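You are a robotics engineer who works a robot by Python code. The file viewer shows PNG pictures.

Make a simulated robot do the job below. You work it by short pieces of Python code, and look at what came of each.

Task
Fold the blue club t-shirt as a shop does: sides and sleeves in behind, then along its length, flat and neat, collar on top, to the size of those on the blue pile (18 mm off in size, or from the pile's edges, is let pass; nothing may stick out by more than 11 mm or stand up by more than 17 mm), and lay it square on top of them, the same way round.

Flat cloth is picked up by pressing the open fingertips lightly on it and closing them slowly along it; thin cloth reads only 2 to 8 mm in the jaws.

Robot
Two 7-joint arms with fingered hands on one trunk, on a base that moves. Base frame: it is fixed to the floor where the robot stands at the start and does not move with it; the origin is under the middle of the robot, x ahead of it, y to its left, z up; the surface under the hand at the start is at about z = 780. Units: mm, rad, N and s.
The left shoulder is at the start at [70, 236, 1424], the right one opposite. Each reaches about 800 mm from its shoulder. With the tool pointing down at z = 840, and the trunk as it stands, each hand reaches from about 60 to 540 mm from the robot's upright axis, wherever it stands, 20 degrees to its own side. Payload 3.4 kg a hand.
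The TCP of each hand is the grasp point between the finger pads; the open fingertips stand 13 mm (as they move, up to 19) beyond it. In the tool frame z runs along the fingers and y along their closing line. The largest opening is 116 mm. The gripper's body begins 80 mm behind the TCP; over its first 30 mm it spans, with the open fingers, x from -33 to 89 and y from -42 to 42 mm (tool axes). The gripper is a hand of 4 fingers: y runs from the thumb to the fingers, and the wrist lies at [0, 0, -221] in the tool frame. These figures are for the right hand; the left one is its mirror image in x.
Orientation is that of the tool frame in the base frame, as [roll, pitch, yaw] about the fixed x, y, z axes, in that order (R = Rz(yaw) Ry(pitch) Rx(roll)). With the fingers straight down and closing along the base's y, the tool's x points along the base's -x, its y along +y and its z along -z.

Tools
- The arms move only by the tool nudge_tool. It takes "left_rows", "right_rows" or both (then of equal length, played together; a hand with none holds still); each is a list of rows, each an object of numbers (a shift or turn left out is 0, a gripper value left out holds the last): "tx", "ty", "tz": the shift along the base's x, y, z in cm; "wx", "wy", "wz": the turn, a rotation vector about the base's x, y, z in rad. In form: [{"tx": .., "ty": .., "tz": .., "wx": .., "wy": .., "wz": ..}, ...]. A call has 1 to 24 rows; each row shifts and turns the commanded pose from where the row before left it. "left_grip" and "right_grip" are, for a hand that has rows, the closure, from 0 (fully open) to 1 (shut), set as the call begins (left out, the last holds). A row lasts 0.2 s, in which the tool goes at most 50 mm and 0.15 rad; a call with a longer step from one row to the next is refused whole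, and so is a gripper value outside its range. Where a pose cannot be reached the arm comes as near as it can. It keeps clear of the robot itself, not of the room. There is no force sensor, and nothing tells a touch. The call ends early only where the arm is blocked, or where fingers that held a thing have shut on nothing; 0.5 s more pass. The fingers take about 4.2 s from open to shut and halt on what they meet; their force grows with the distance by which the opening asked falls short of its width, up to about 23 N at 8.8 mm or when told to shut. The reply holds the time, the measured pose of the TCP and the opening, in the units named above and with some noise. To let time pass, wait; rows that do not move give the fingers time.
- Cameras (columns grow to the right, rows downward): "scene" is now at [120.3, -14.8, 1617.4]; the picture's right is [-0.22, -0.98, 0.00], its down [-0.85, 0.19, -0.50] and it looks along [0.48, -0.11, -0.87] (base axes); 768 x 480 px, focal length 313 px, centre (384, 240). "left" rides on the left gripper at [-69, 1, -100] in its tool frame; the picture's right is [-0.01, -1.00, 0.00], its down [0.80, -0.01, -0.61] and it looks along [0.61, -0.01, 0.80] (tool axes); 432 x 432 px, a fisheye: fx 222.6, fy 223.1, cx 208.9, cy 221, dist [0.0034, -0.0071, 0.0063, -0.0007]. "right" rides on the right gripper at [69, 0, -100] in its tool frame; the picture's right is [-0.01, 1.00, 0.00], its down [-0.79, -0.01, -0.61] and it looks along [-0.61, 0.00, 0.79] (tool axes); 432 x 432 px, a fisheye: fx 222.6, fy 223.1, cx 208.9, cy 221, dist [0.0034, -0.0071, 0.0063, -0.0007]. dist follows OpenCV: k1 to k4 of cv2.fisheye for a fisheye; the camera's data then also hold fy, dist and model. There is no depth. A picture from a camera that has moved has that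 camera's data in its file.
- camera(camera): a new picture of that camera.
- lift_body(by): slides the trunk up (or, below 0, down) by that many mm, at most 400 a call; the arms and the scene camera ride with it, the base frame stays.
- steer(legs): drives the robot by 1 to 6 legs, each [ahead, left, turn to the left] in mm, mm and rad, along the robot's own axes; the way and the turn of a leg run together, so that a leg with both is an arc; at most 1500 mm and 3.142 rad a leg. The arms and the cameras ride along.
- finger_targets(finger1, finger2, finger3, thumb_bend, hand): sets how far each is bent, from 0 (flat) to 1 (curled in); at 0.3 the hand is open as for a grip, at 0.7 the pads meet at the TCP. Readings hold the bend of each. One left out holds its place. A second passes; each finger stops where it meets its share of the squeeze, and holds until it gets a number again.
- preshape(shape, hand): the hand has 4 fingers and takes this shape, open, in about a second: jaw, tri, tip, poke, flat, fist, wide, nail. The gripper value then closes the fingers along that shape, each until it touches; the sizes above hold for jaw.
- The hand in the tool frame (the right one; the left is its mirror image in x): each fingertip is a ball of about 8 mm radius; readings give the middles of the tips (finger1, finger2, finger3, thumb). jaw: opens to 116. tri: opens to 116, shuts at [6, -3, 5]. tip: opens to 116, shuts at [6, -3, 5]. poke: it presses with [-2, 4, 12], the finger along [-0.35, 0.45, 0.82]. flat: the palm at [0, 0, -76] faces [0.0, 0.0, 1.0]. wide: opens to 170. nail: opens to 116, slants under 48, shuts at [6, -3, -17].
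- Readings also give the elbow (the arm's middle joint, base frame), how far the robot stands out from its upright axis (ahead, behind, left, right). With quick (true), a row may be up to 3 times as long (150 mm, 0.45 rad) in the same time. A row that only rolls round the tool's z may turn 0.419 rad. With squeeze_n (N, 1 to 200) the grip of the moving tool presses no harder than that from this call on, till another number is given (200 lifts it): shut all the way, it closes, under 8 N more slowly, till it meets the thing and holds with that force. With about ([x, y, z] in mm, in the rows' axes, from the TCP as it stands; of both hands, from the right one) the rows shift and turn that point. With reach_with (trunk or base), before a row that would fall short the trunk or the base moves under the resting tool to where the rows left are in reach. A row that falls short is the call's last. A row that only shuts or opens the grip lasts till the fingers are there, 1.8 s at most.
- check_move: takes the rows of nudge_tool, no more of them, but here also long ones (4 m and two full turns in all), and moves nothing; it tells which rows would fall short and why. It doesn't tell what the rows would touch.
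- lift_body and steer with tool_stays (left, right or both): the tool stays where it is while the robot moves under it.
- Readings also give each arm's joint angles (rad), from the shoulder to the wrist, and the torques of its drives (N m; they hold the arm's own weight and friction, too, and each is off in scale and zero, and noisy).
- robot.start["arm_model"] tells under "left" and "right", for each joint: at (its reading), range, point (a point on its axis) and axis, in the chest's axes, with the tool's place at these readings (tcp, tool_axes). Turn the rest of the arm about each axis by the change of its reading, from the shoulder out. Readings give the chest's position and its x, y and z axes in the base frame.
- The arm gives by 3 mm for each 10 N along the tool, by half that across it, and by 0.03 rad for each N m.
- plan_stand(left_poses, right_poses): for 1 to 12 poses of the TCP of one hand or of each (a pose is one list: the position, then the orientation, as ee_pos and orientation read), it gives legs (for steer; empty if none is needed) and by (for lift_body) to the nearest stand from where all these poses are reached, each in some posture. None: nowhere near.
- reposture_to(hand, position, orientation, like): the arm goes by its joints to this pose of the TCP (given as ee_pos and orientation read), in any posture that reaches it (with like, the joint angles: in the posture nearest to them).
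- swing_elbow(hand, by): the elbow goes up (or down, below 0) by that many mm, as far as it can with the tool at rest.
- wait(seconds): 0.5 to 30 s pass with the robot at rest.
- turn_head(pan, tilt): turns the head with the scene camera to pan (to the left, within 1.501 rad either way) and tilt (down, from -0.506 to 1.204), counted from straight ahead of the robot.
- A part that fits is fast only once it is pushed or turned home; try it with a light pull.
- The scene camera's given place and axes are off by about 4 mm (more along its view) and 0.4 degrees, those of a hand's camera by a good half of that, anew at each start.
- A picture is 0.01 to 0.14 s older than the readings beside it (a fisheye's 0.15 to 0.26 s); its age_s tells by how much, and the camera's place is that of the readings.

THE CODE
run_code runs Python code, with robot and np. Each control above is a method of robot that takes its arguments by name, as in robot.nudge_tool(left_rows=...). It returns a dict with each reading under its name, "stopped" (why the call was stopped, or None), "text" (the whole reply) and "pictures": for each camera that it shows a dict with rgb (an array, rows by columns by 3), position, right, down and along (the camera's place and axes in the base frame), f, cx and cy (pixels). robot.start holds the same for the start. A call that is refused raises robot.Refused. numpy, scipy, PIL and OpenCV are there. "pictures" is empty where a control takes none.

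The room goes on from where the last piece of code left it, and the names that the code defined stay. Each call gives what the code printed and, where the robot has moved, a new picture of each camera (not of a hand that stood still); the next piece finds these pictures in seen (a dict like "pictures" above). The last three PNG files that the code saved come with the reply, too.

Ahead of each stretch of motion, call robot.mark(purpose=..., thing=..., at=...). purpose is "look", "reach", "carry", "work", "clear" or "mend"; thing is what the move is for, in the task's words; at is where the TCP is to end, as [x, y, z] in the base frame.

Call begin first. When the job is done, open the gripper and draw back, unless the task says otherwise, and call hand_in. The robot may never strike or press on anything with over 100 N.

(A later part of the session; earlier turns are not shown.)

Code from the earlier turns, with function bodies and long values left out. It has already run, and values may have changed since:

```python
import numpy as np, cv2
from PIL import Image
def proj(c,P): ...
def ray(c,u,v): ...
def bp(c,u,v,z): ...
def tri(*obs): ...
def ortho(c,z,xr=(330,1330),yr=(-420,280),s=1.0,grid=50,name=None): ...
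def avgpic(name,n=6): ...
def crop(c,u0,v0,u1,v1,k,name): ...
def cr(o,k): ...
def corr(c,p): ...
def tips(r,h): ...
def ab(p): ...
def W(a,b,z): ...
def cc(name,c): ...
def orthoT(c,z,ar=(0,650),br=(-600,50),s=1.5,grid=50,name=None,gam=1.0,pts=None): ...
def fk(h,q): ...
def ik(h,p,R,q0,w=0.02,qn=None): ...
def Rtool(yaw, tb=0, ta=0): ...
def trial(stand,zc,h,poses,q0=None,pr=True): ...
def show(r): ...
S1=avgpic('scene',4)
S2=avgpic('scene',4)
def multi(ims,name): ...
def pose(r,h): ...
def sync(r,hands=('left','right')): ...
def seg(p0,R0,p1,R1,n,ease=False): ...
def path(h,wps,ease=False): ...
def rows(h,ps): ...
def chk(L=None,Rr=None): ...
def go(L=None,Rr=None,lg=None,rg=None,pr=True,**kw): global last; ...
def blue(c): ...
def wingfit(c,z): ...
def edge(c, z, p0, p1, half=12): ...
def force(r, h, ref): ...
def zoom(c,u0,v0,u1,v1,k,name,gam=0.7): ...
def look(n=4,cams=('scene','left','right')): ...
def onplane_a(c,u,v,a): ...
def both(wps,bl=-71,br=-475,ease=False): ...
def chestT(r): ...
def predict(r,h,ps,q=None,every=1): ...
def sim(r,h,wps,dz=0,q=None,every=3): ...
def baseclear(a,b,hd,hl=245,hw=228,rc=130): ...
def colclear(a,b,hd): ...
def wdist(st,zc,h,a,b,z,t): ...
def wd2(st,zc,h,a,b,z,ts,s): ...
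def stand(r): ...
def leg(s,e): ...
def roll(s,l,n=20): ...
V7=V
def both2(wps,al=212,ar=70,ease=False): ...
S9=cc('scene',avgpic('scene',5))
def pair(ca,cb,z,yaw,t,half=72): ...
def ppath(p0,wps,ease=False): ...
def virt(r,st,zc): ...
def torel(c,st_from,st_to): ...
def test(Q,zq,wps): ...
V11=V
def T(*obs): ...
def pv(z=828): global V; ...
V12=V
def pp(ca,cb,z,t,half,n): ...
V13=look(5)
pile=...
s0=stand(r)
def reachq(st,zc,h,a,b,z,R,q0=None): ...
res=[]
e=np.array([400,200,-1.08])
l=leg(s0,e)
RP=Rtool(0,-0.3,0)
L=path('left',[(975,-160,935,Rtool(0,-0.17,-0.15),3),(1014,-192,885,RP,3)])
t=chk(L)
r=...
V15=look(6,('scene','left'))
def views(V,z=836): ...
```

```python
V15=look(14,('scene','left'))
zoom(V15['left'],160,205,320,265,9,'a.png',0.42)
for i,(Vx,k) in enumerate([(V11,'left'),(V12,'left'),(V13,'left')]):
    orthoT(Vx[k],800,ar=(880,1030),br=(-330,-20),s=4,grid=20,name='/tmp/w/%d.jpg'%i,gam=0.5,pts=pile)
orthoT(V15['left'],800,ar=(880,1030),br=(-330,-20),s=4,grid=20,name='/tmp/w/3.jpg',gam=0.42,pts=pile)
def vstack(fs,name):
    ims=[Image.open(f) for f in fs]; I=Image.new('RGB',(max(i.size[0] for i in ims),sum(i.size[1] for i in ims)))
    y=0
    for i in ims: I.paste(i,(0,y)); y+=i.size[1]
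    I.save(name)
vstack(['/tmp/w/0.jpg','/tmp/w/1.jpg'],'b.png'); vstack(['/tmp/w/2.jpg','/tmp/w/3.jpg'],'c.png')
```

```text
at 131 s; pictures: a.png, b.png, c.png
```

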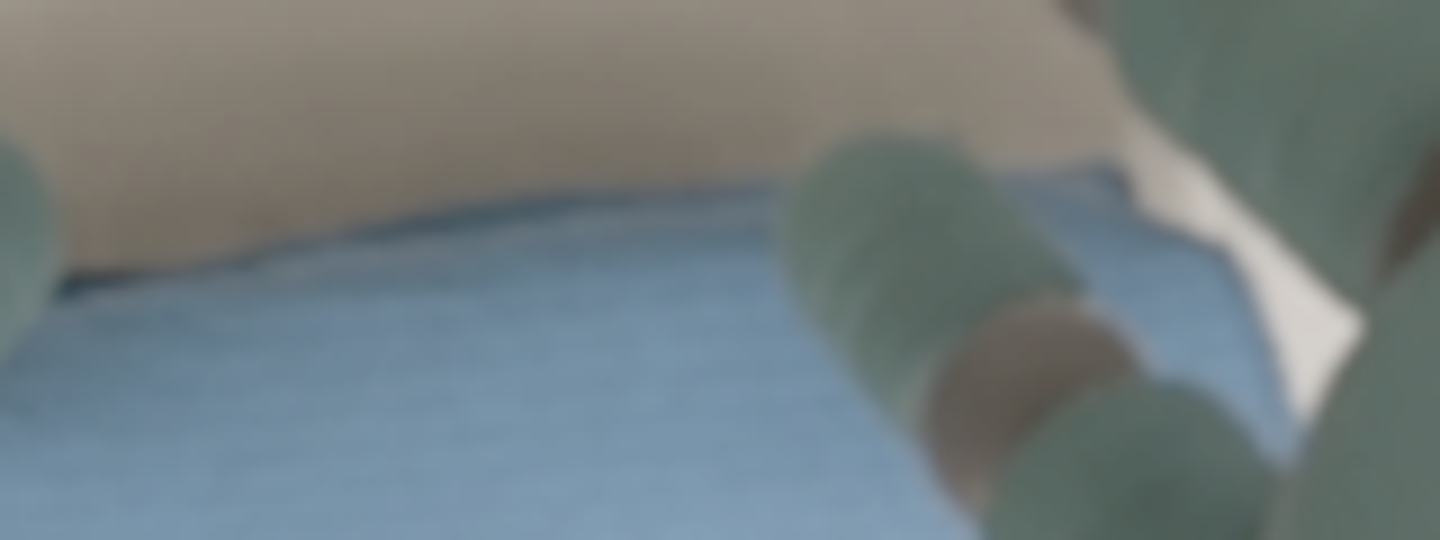

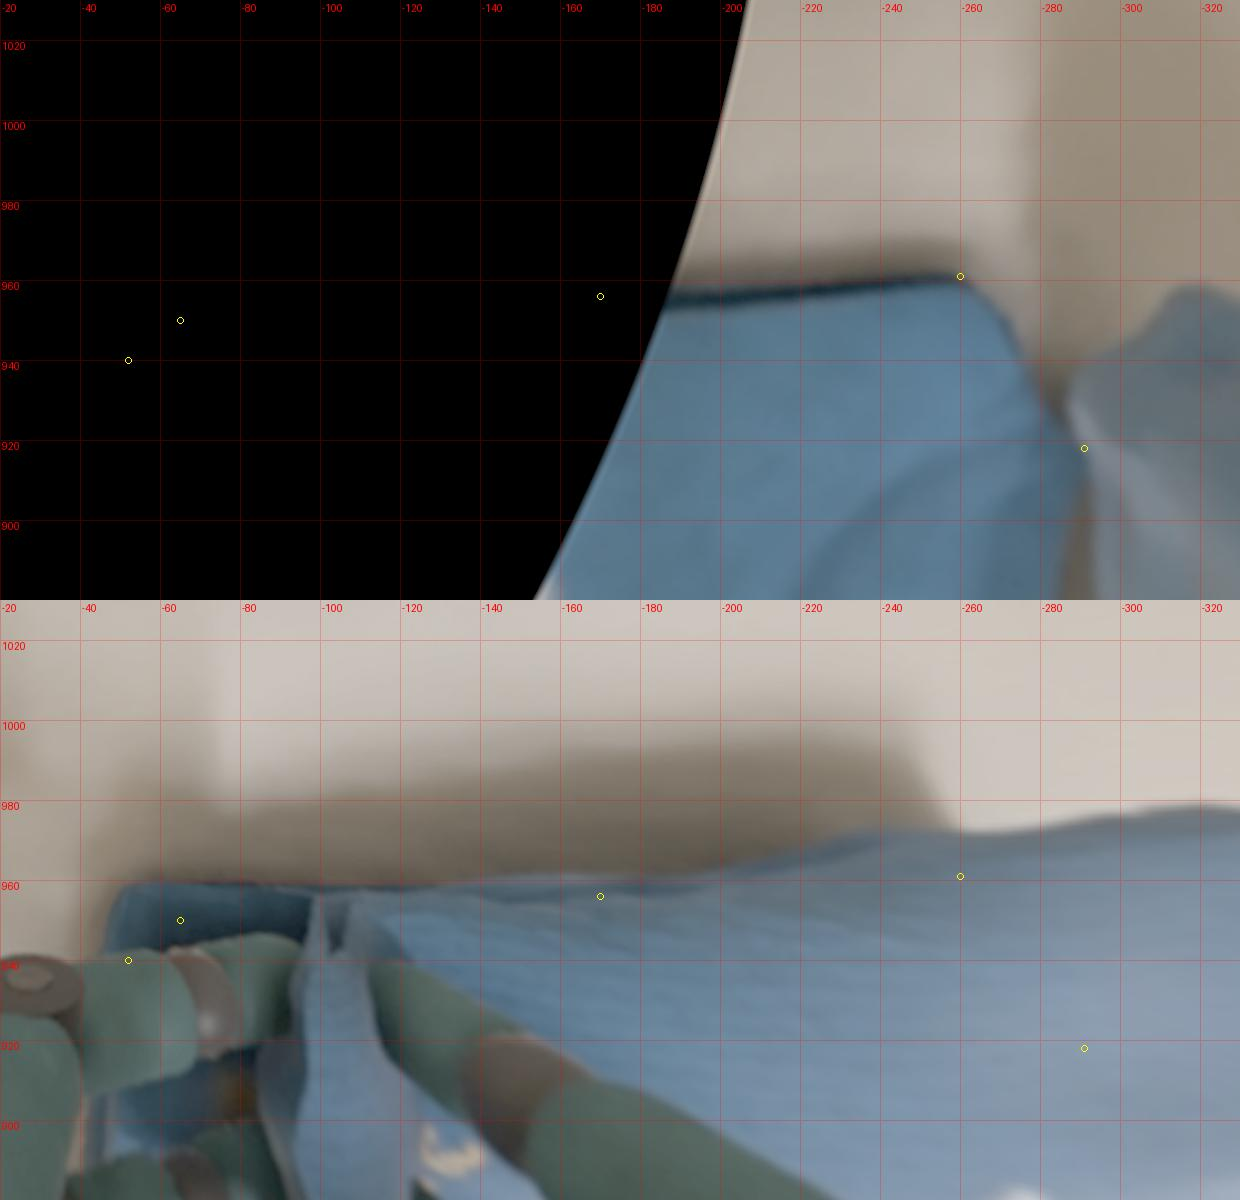

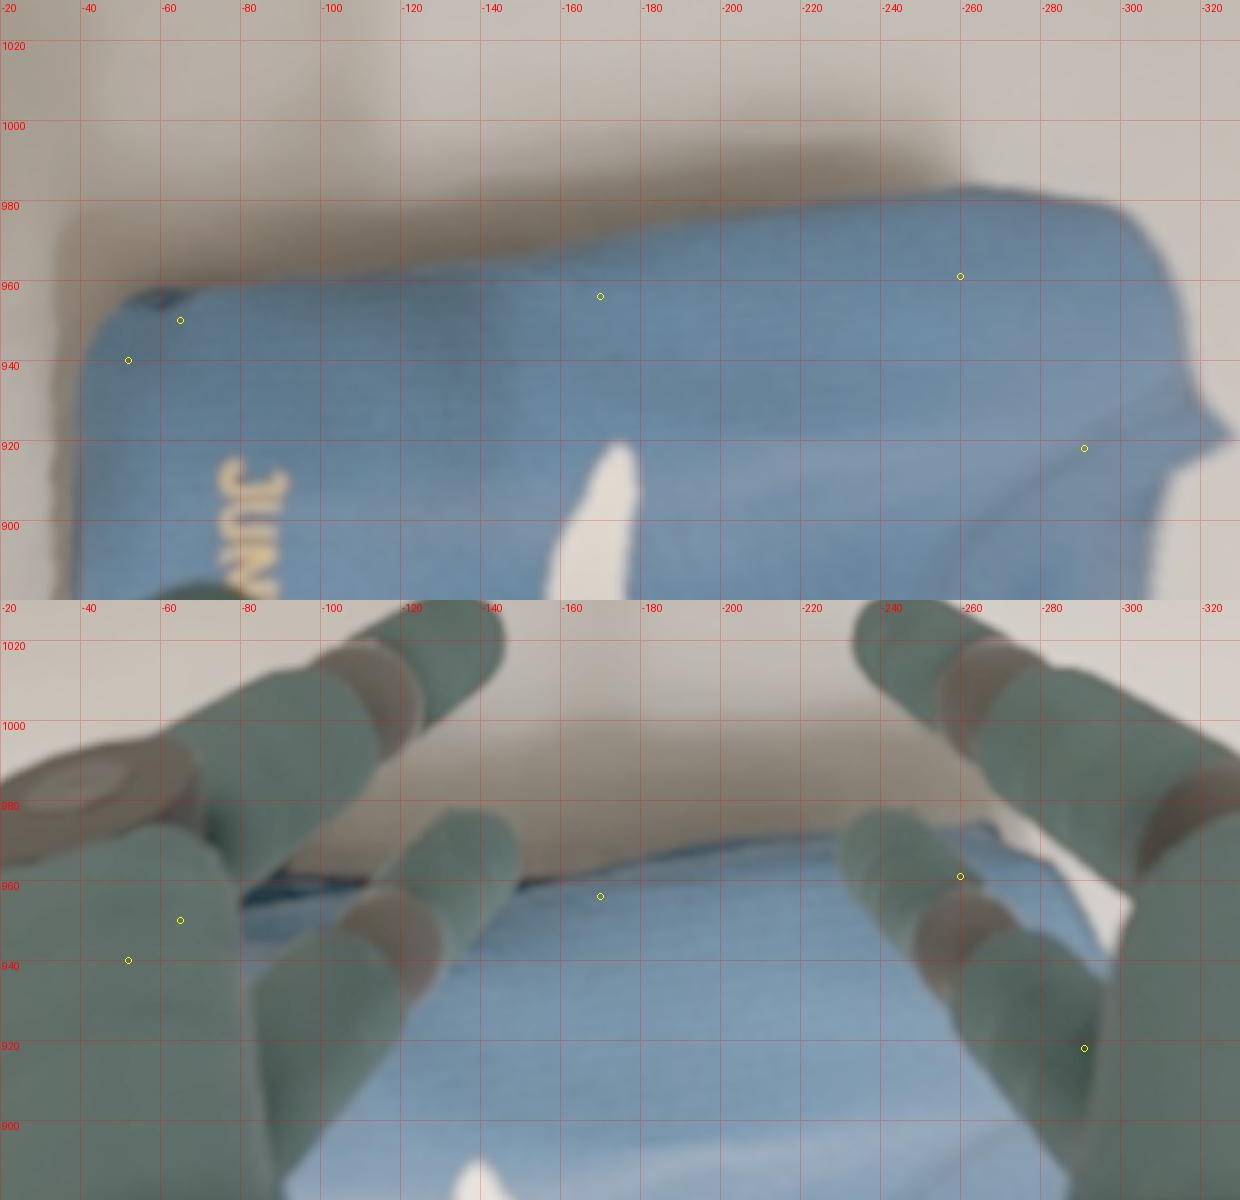

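```python
ref=r
robot.mark(purpose='mend',thing='blue club t-shirt: tuck the far side fold in',at=[float(x) for x in W(992,-205,829)])
L=path('left',[(1016,-203,848,RP,2),(1011,-205,828,RP,2),(992,-205,829,RP,4)])
t=chk(L)
if 'every row is in reach' in t:
    r=go(L,None)
    print('force',force(r,'left',ref))
    V16=look(6,('scene','left')); views(V16)
```

```text
every row is in reach
left fingertips at the last pose, as now bent (base frame): [[1429.0, 181.0, 829.0], [1393.0, 177.0, 819.0], [1402.0, 111.0, 818.0], [1438.0, 116.0, 829.0]]
left ab [ 992.4 -205.9] z 828.9 rpy [3.138, 0.298, -3.004] open 49.0 elbow [840.  78.] 1121.0 q [1.236, 0.45, -1.459, 0.737, -2.056, 1.278, -0.115] tq [13.97, 0.34, 3.93, 1.02, -0.19, 0.06, 0.05]
right ab [ 460.2 -317.8] z 963.9 rpy [2.642, 0.0, -0.078] open 60.4 elbow [ 183. -244.] 1219.0 q [1.677, 0.744, -1.824, 2.037, 1.105, -1.59, 2.035] tq [11.45, 0.1, 6.89, 0.15, -0.53, -0.09, 0.14]
base [402.5 198.3] -1.072 chest [774.1, 463.9, 1203.2] out [700.0, 260.0, 390.0, 470.0] t 133.5 stopped None
  left meas-cmd [ 0.4 -0.9 -0.1] [0.003 0.002 0.001] tips [[-19.1, 32.4, 5.4], [19.0, 33.8, 4.2], [19.0, -33.4, 5.1], [-19.0, -32.9, 4.4]]
  right meas-cmd [-0.4 -0.5 -0.2] [0. 0. 0.] tips [[18.7, 39.4, 3.9], [-18.6, 37.8, 4.4], [-19.5, -39.2, 4.8], [18.9, -37.3, 3.0]]
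force 1.670072177165026
at 134 s; pictures: scene, left, c.png, b.png, a.png
```

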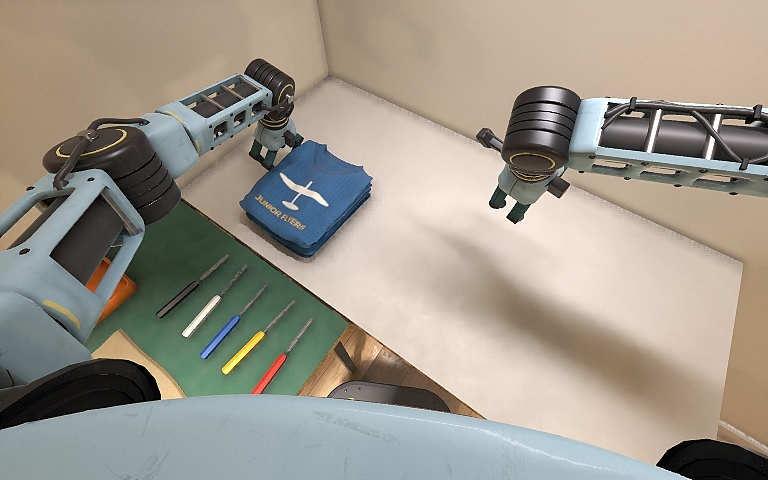

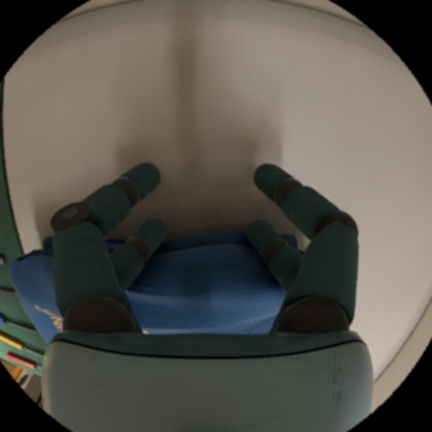

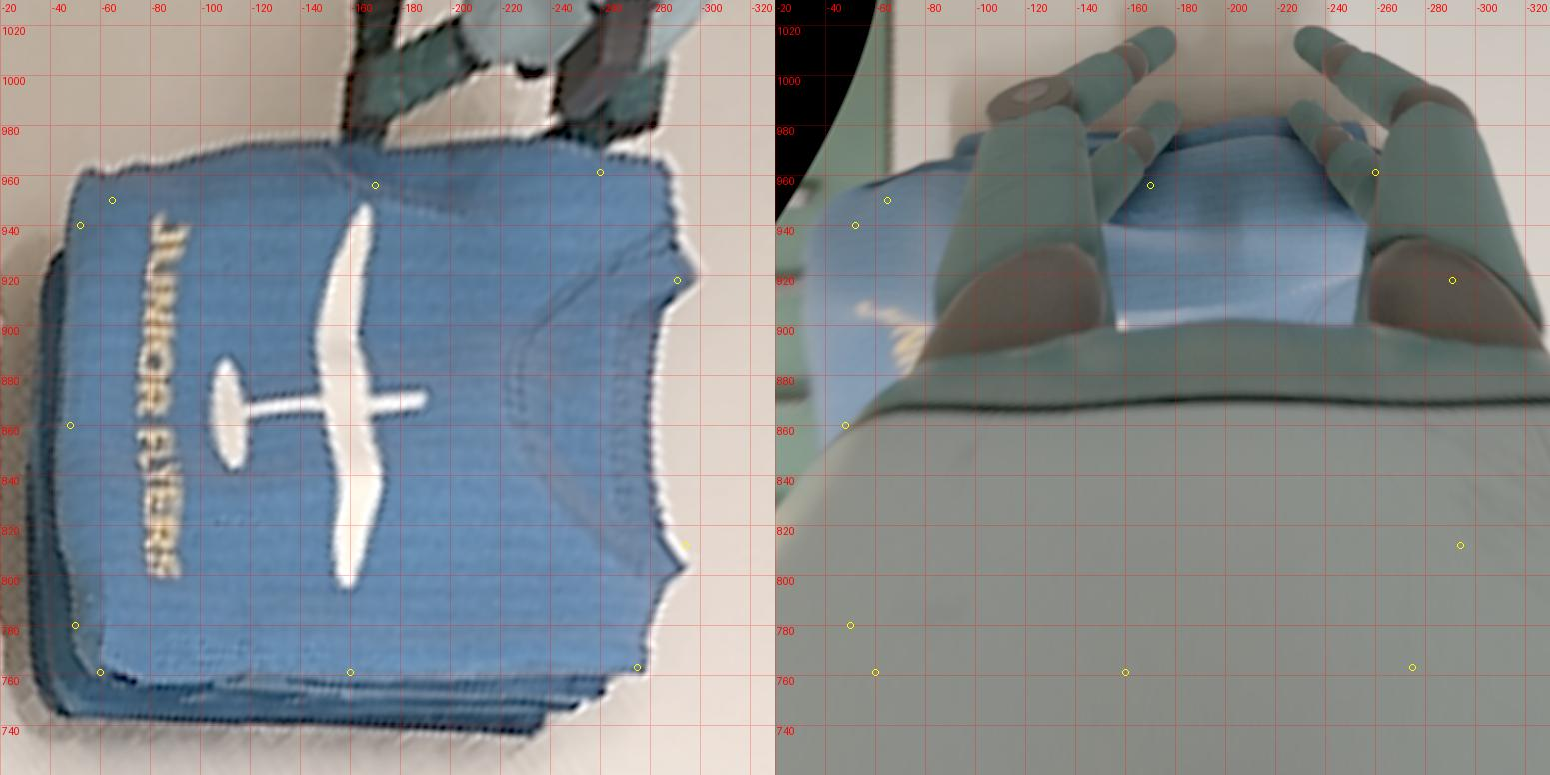

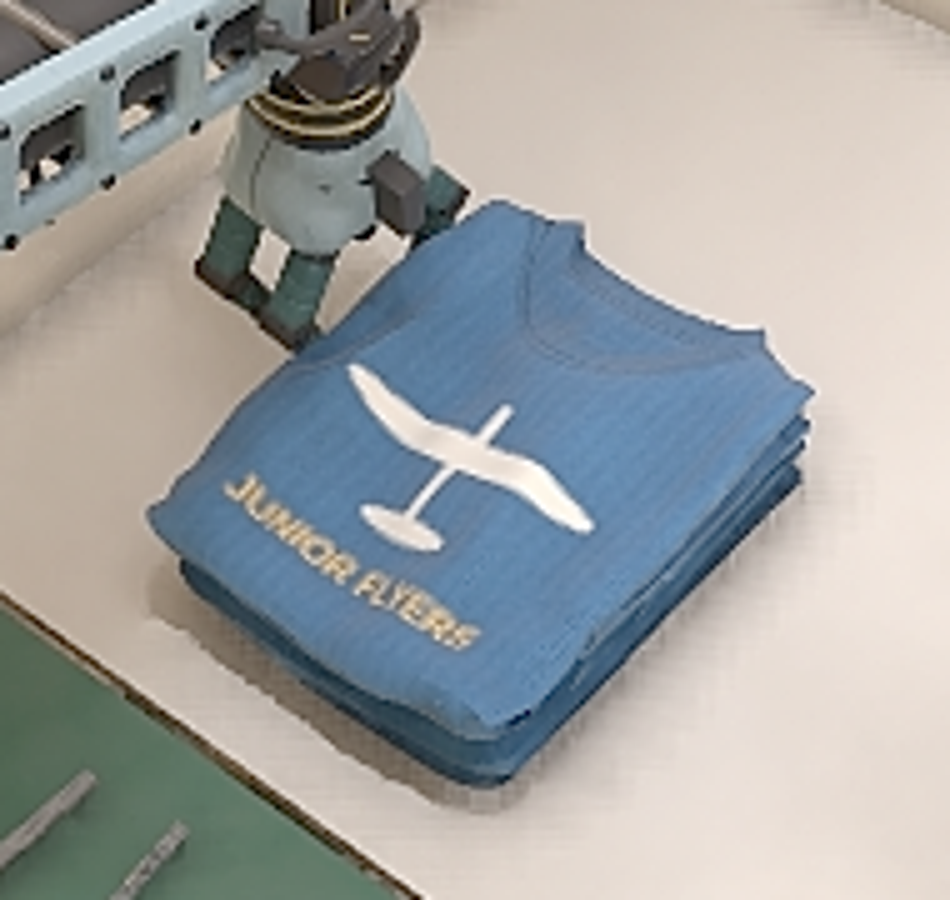

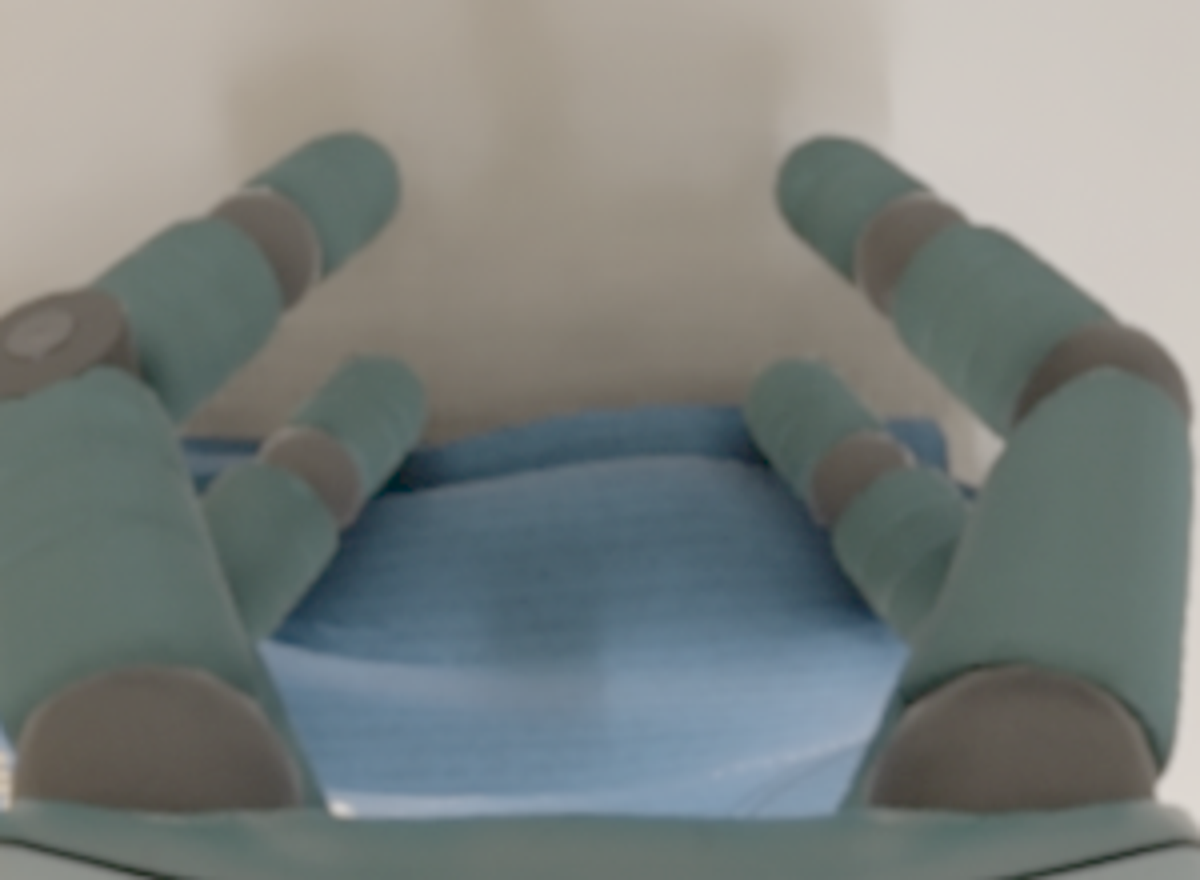

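```python
L=path('left',[(985,-205,831,RP,2),(976,-205,832,RP,2)])
r=go(L,None)
print('force',force(r,'left',ref))
V17=look(6,('scene','left')); views(V17)
```

```text
left ab [ 975.6 -205.7] z 831.2 rpy [3.14, 0.298, -3.004] open 49.2 elbow [845.  85.] 1122.0 q [1.234, 0.483, -1.468, 0.848, -2.07, 1.309, -0.042] tq [13.05, 0.8, 4.44, 0.81, 0.05, 0.14, 0.0]
right ab [ 460.3 -317.7] z 964.0 rpy [2.642, 0.0, -0.078] open 60.4 elbow [ 183. -244.] 1220.0 q [1.677, 0.744, -1.824, 2.039, 1.105, -1.59, 2.035] tq [11.37, 0.2, 6.84, -0.14, -0.54, -0.08, 0.13]
base [402.4 198.3] -1.072 chest [774.2, 463.9, 1203.2] out [690.0, 260.0, 400.0, 470.0] t 134.9 stopped None
  left meas-cmd [-0.4 -0.7 -0.8] [0.002 0.002 0.   ] tips [[-19.1, 32.4, 5.4], [19.0, 33.8, 4.2], [18.9, -34.4, 4.5], [-19.0, -32.9, 4.4]]
  right meas-cmd [-0.3 -0.4 -0.1] [0. 0. 0.] tips [[18.7, 39.4, 3.9], [-18.6, 37.8, 4.4], [-19.5, -39.2, 4.8], [18.9, -37.3, 3.0]]
force 2.8897614853857783
at 135 s; pictures: scene, left, c.png, b.png, a.png
```

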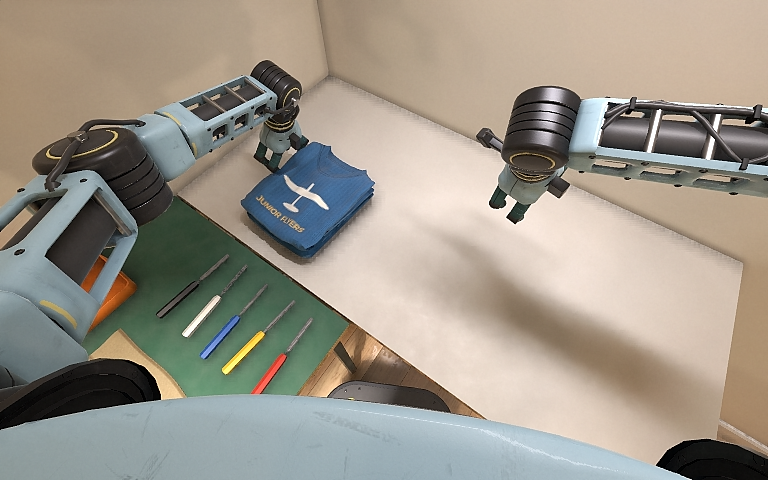

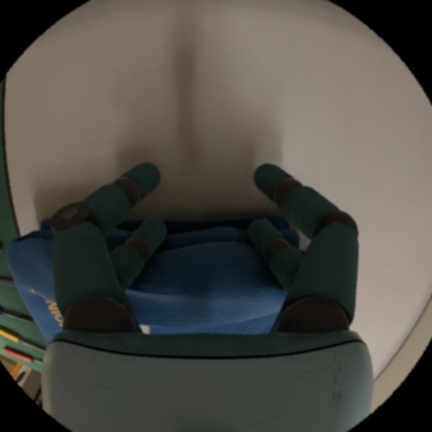

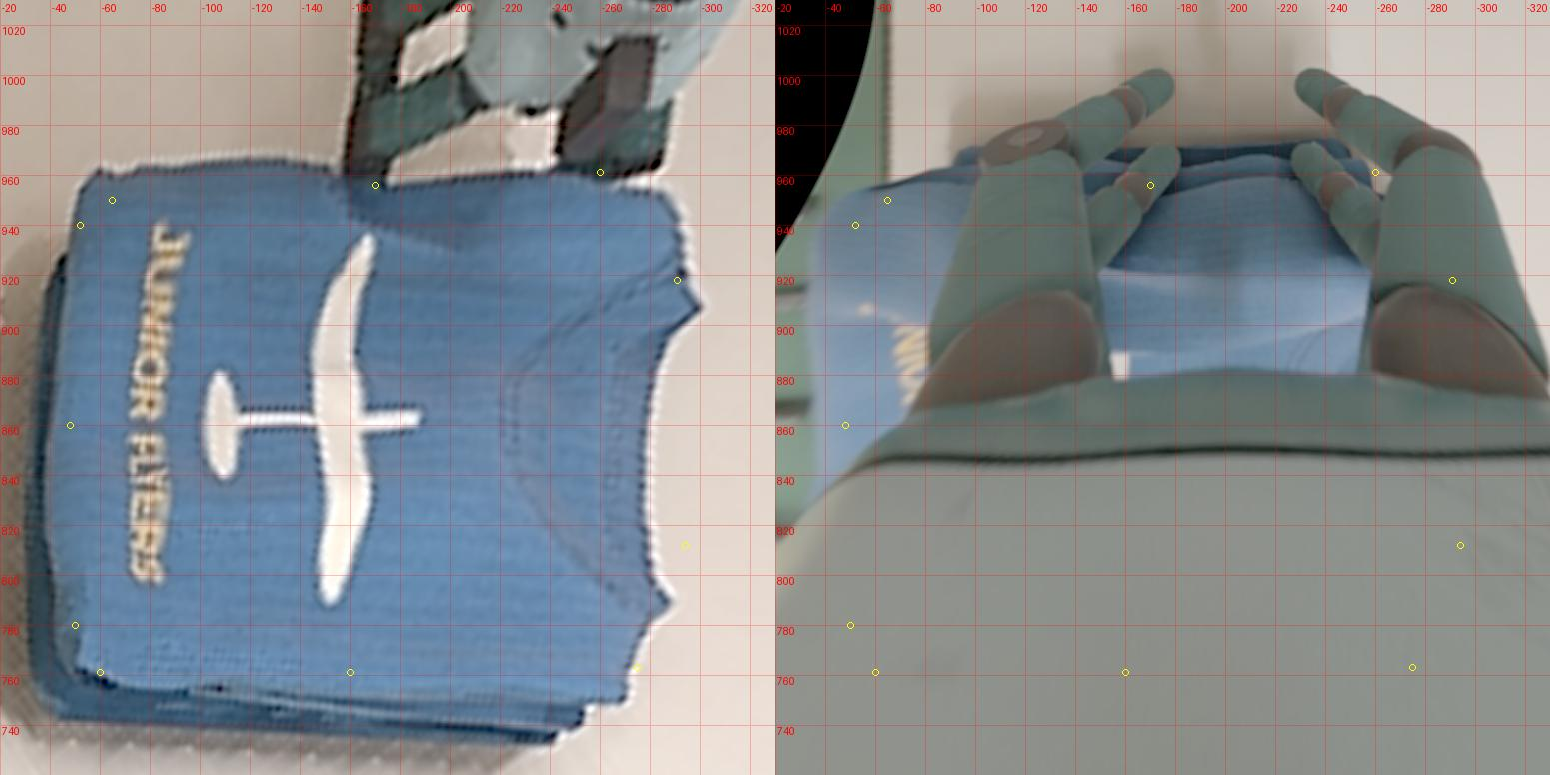

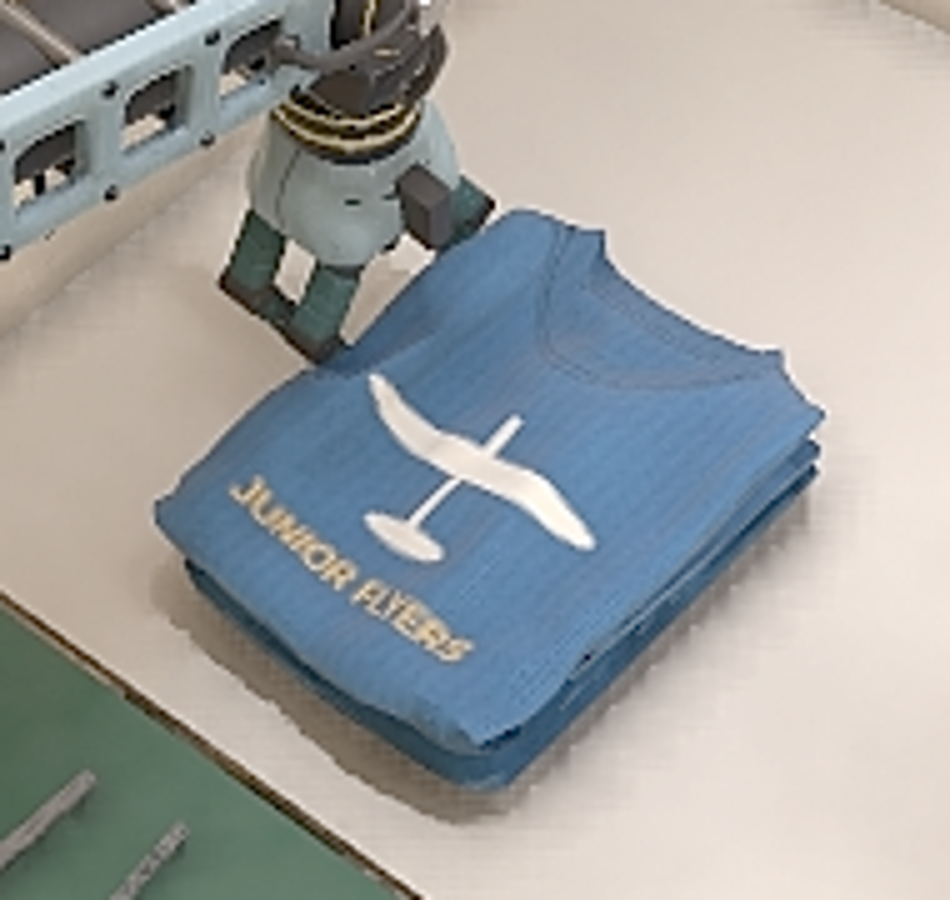

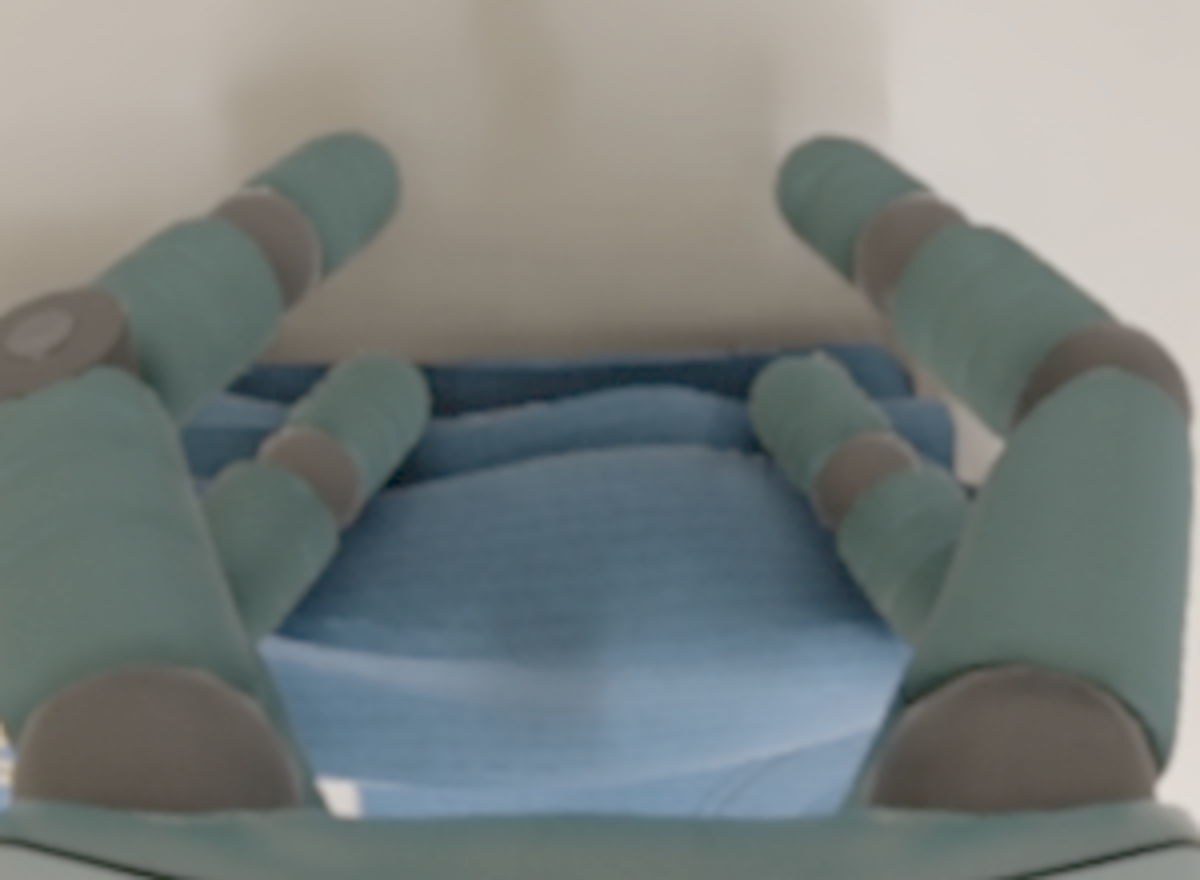

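```python
sync(r,('right',))
RQ=Rtool(-np.pi,-0.17,0)
Rr=path('right',[(600,-250,925,Rtool(-np.pi-0.09,-0.1,-0.22),4),(690,-210,872,RQ,3),(706,-207,823,RQ,3)])
predict(r,'right',Rr); t=chk(None,Rr)
Rr2=seg(*Rr[-1],W(736,-207,823),RQ,4); predict(r,'right',Rr2,every=4)
```

```text
right [ 495. -301.] 954 err 0 [ 1.64  0.65 -1.79  1.96  1.15 -1.54  2.02] elbow [ 209. -247.] 1213
right [ 530. -284.] 944 err 0 [ 1.6   0.57 -1.76  1.88  1.19 -1.49  2.  ] elbow [ 232. -247.] 1205
right [ 565. -267.] 935 err 0 [ 1.56  0.48 -1.73  1.79  1.23 -1.43  1.96] elbow [ 256. -246.] 1196
right [ 600. -250.] 925 err 0 [ 1.52  0.4  -1.71  1.7   1.27 -1.38  1.92] elbow [ 279. -242.] 1186
right [ 630. -237.] 907 err 0 [ 1.47  0.31 -1.69  1.57  1.3  -1.33  1.85] elbow [ 303. -234.] 1173
right [ 660. -223.] 890 err 0 [ 1.42  0.21 -1.67  1.42  1.34 -1.28  1.77] elbow [ 327. -224.] 1158
right [ 690. -210.] 872 err 0 [ 1.36  0.1  -1.65  1.25  1.39 -1.24  1.67] elbow [ 352. -209.] 1144
right [ 695. -209.] 856 err 0 [ 1.33  0.07 -1.67  1.19  1.37 -1.21  1.65] elbow [ 359. -203.] 1136
right [ 701. -208.] 839 err 0 [ 1.3   0.03 -1.68  1.13  1.36 -1.19  1.63] elbow [ 367. -196.] 1128
right [ 706. -207.] 823 err 0 [ 1.27 -0.01 -1.69  1.06  1.36 -1.16  1.6 ] elbow [ 375. -188.] 1120
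every row is in reach
right fingertips at the last pose, as now bent (base frame): [[1155.0, 69.0, 822.0], [1118.0, 65.0, 816.0], [1107.0, 141.0, 815.0], [1145.0, 146.0, 822.0]]
right [ 736. -207.] 823 err 0 [ 1.25 -0.16 -1.64  0.82  1.35 -1.17  1.5 ] elbow [ 407. -160.] 1116
at 135 s; pictures: scene
```

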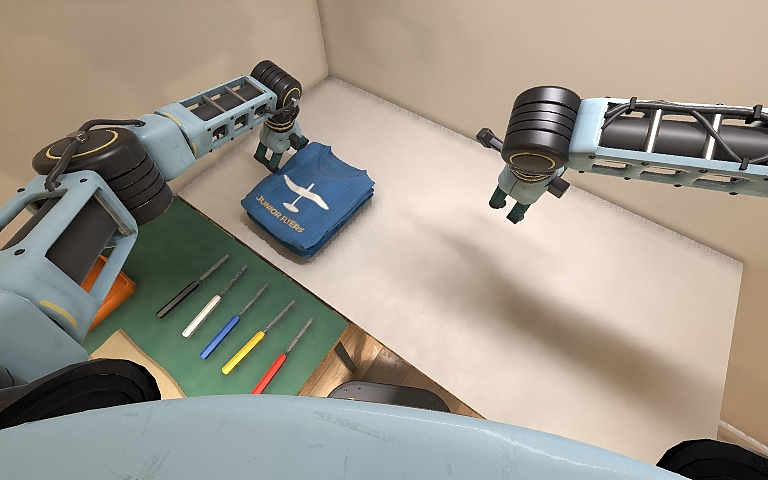

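```python
V17=look(12,('scene','left'))
zoom(V15['scene'],270,160,390,270,7,'/tmp/w/0.jpg',0.5); zoom(V17['scene'],270,160,390,270,7,'/tmp/w/1.jpg',0.5)
multi(['/tmp/w/0.jpg','/tmp/w/1.jpg'],'a.png')
zoom(V15['scene'],225,180,345,270,7,'/tmp/w/0.jpg',0.5); zoom(V17['scene'],225,180,345,270,7,'/tmp/w/1.jpg',0.5)
multi(['/tmp/w/0.jpg','/tmp/w/1.jpg'],'b.png')
```

```text
at 135 s; pictures: a.png, b.png
```

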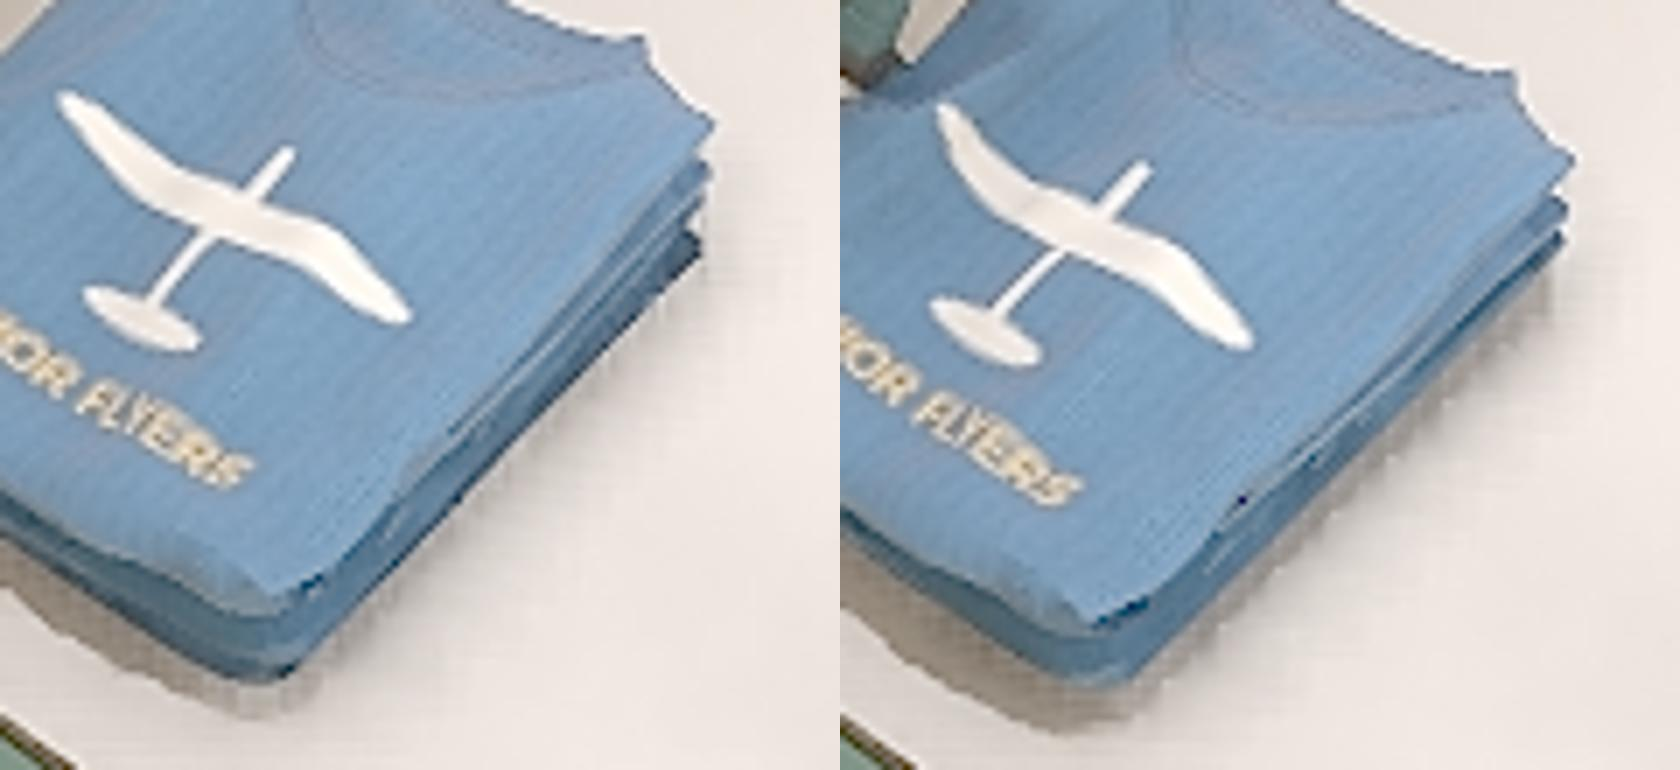

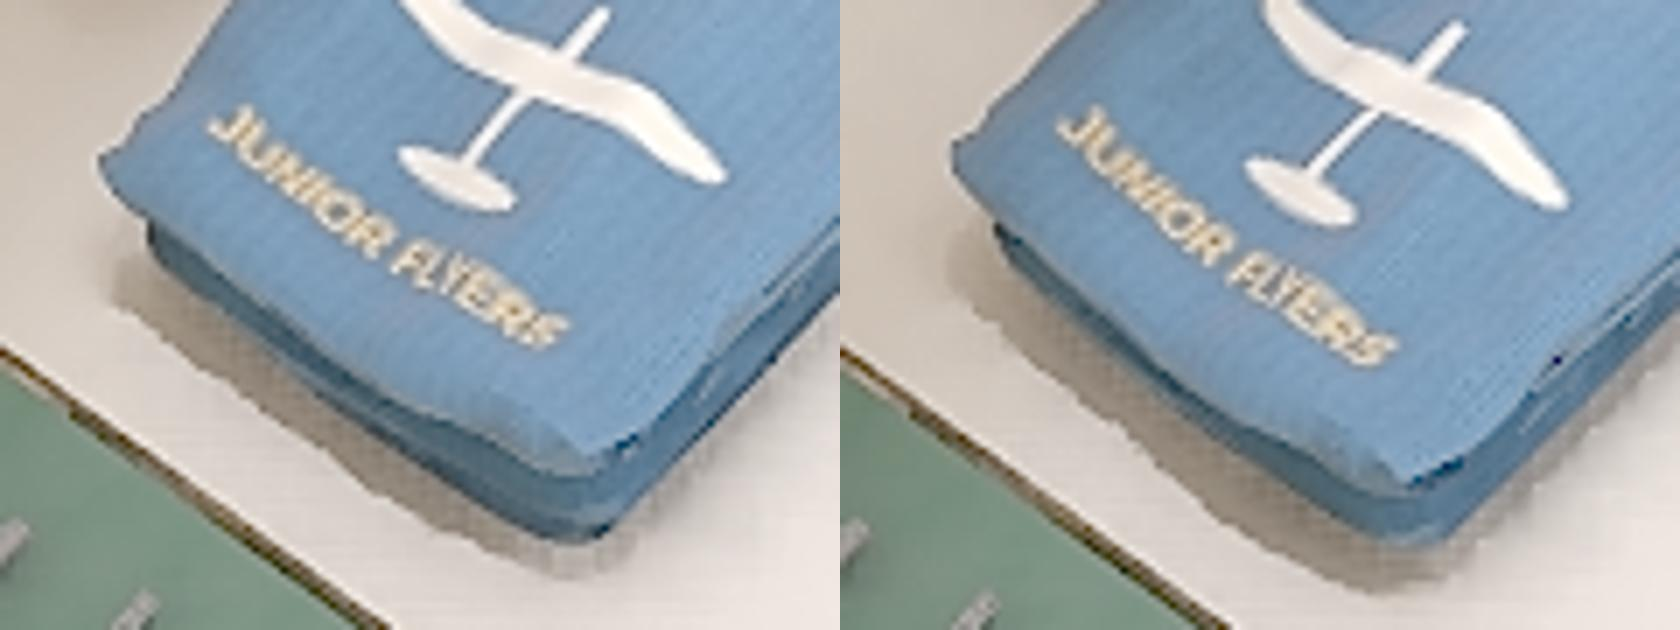

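```python
for i,Vx in enumerate([V11,V15,V17]):
    orthoT(Vx['scene'],800,ar=(730,850),br=(-330,-20),s=4,grid=20,name='/tmp/w/%d.jpg'%i,gam=0.5,pts=pile)
    print(np.r_[ab(Vx['scene']['position']),Vx['scene']['position'][2]])
vstack(['/tmp/w/0.jpg','/tmp/w/1.jpg','/tmp/w/2.jpg'],'a.png')
zoom(V11['scene'],290,90,490,270,5,'b.png',0.6)
uv=proj(S2,W(860,-170,800)); print(uv)
for i,Sx in enumerate([S1,S2,V7['scene'],S9]):
    u,v=proj(Sx,W(860,-170,800)).astype(int); print(u,v)
    try: zoom(Sx,max(u-55,0),max(v-45,0),u+55,v+45,7,'/tmp/w/%d.jpg'%i,0.6)
    except Exception as ex: print(ex)
multi(['/tmp/w/1.jpg','/tmp/w/2.jpg'],'c.png')
```

```text
[ 507.62133696  118.76848273 1396.85454823]
[ 465.23580245   98.19307069 1396.35480273]
[ 465.32105668   98.08032742 1396.35485503]
[321.32553994 103.51876751]
325 122
321 103
34 347
129 249
at 135 s; pictures: a.png, b.png, c.png
```

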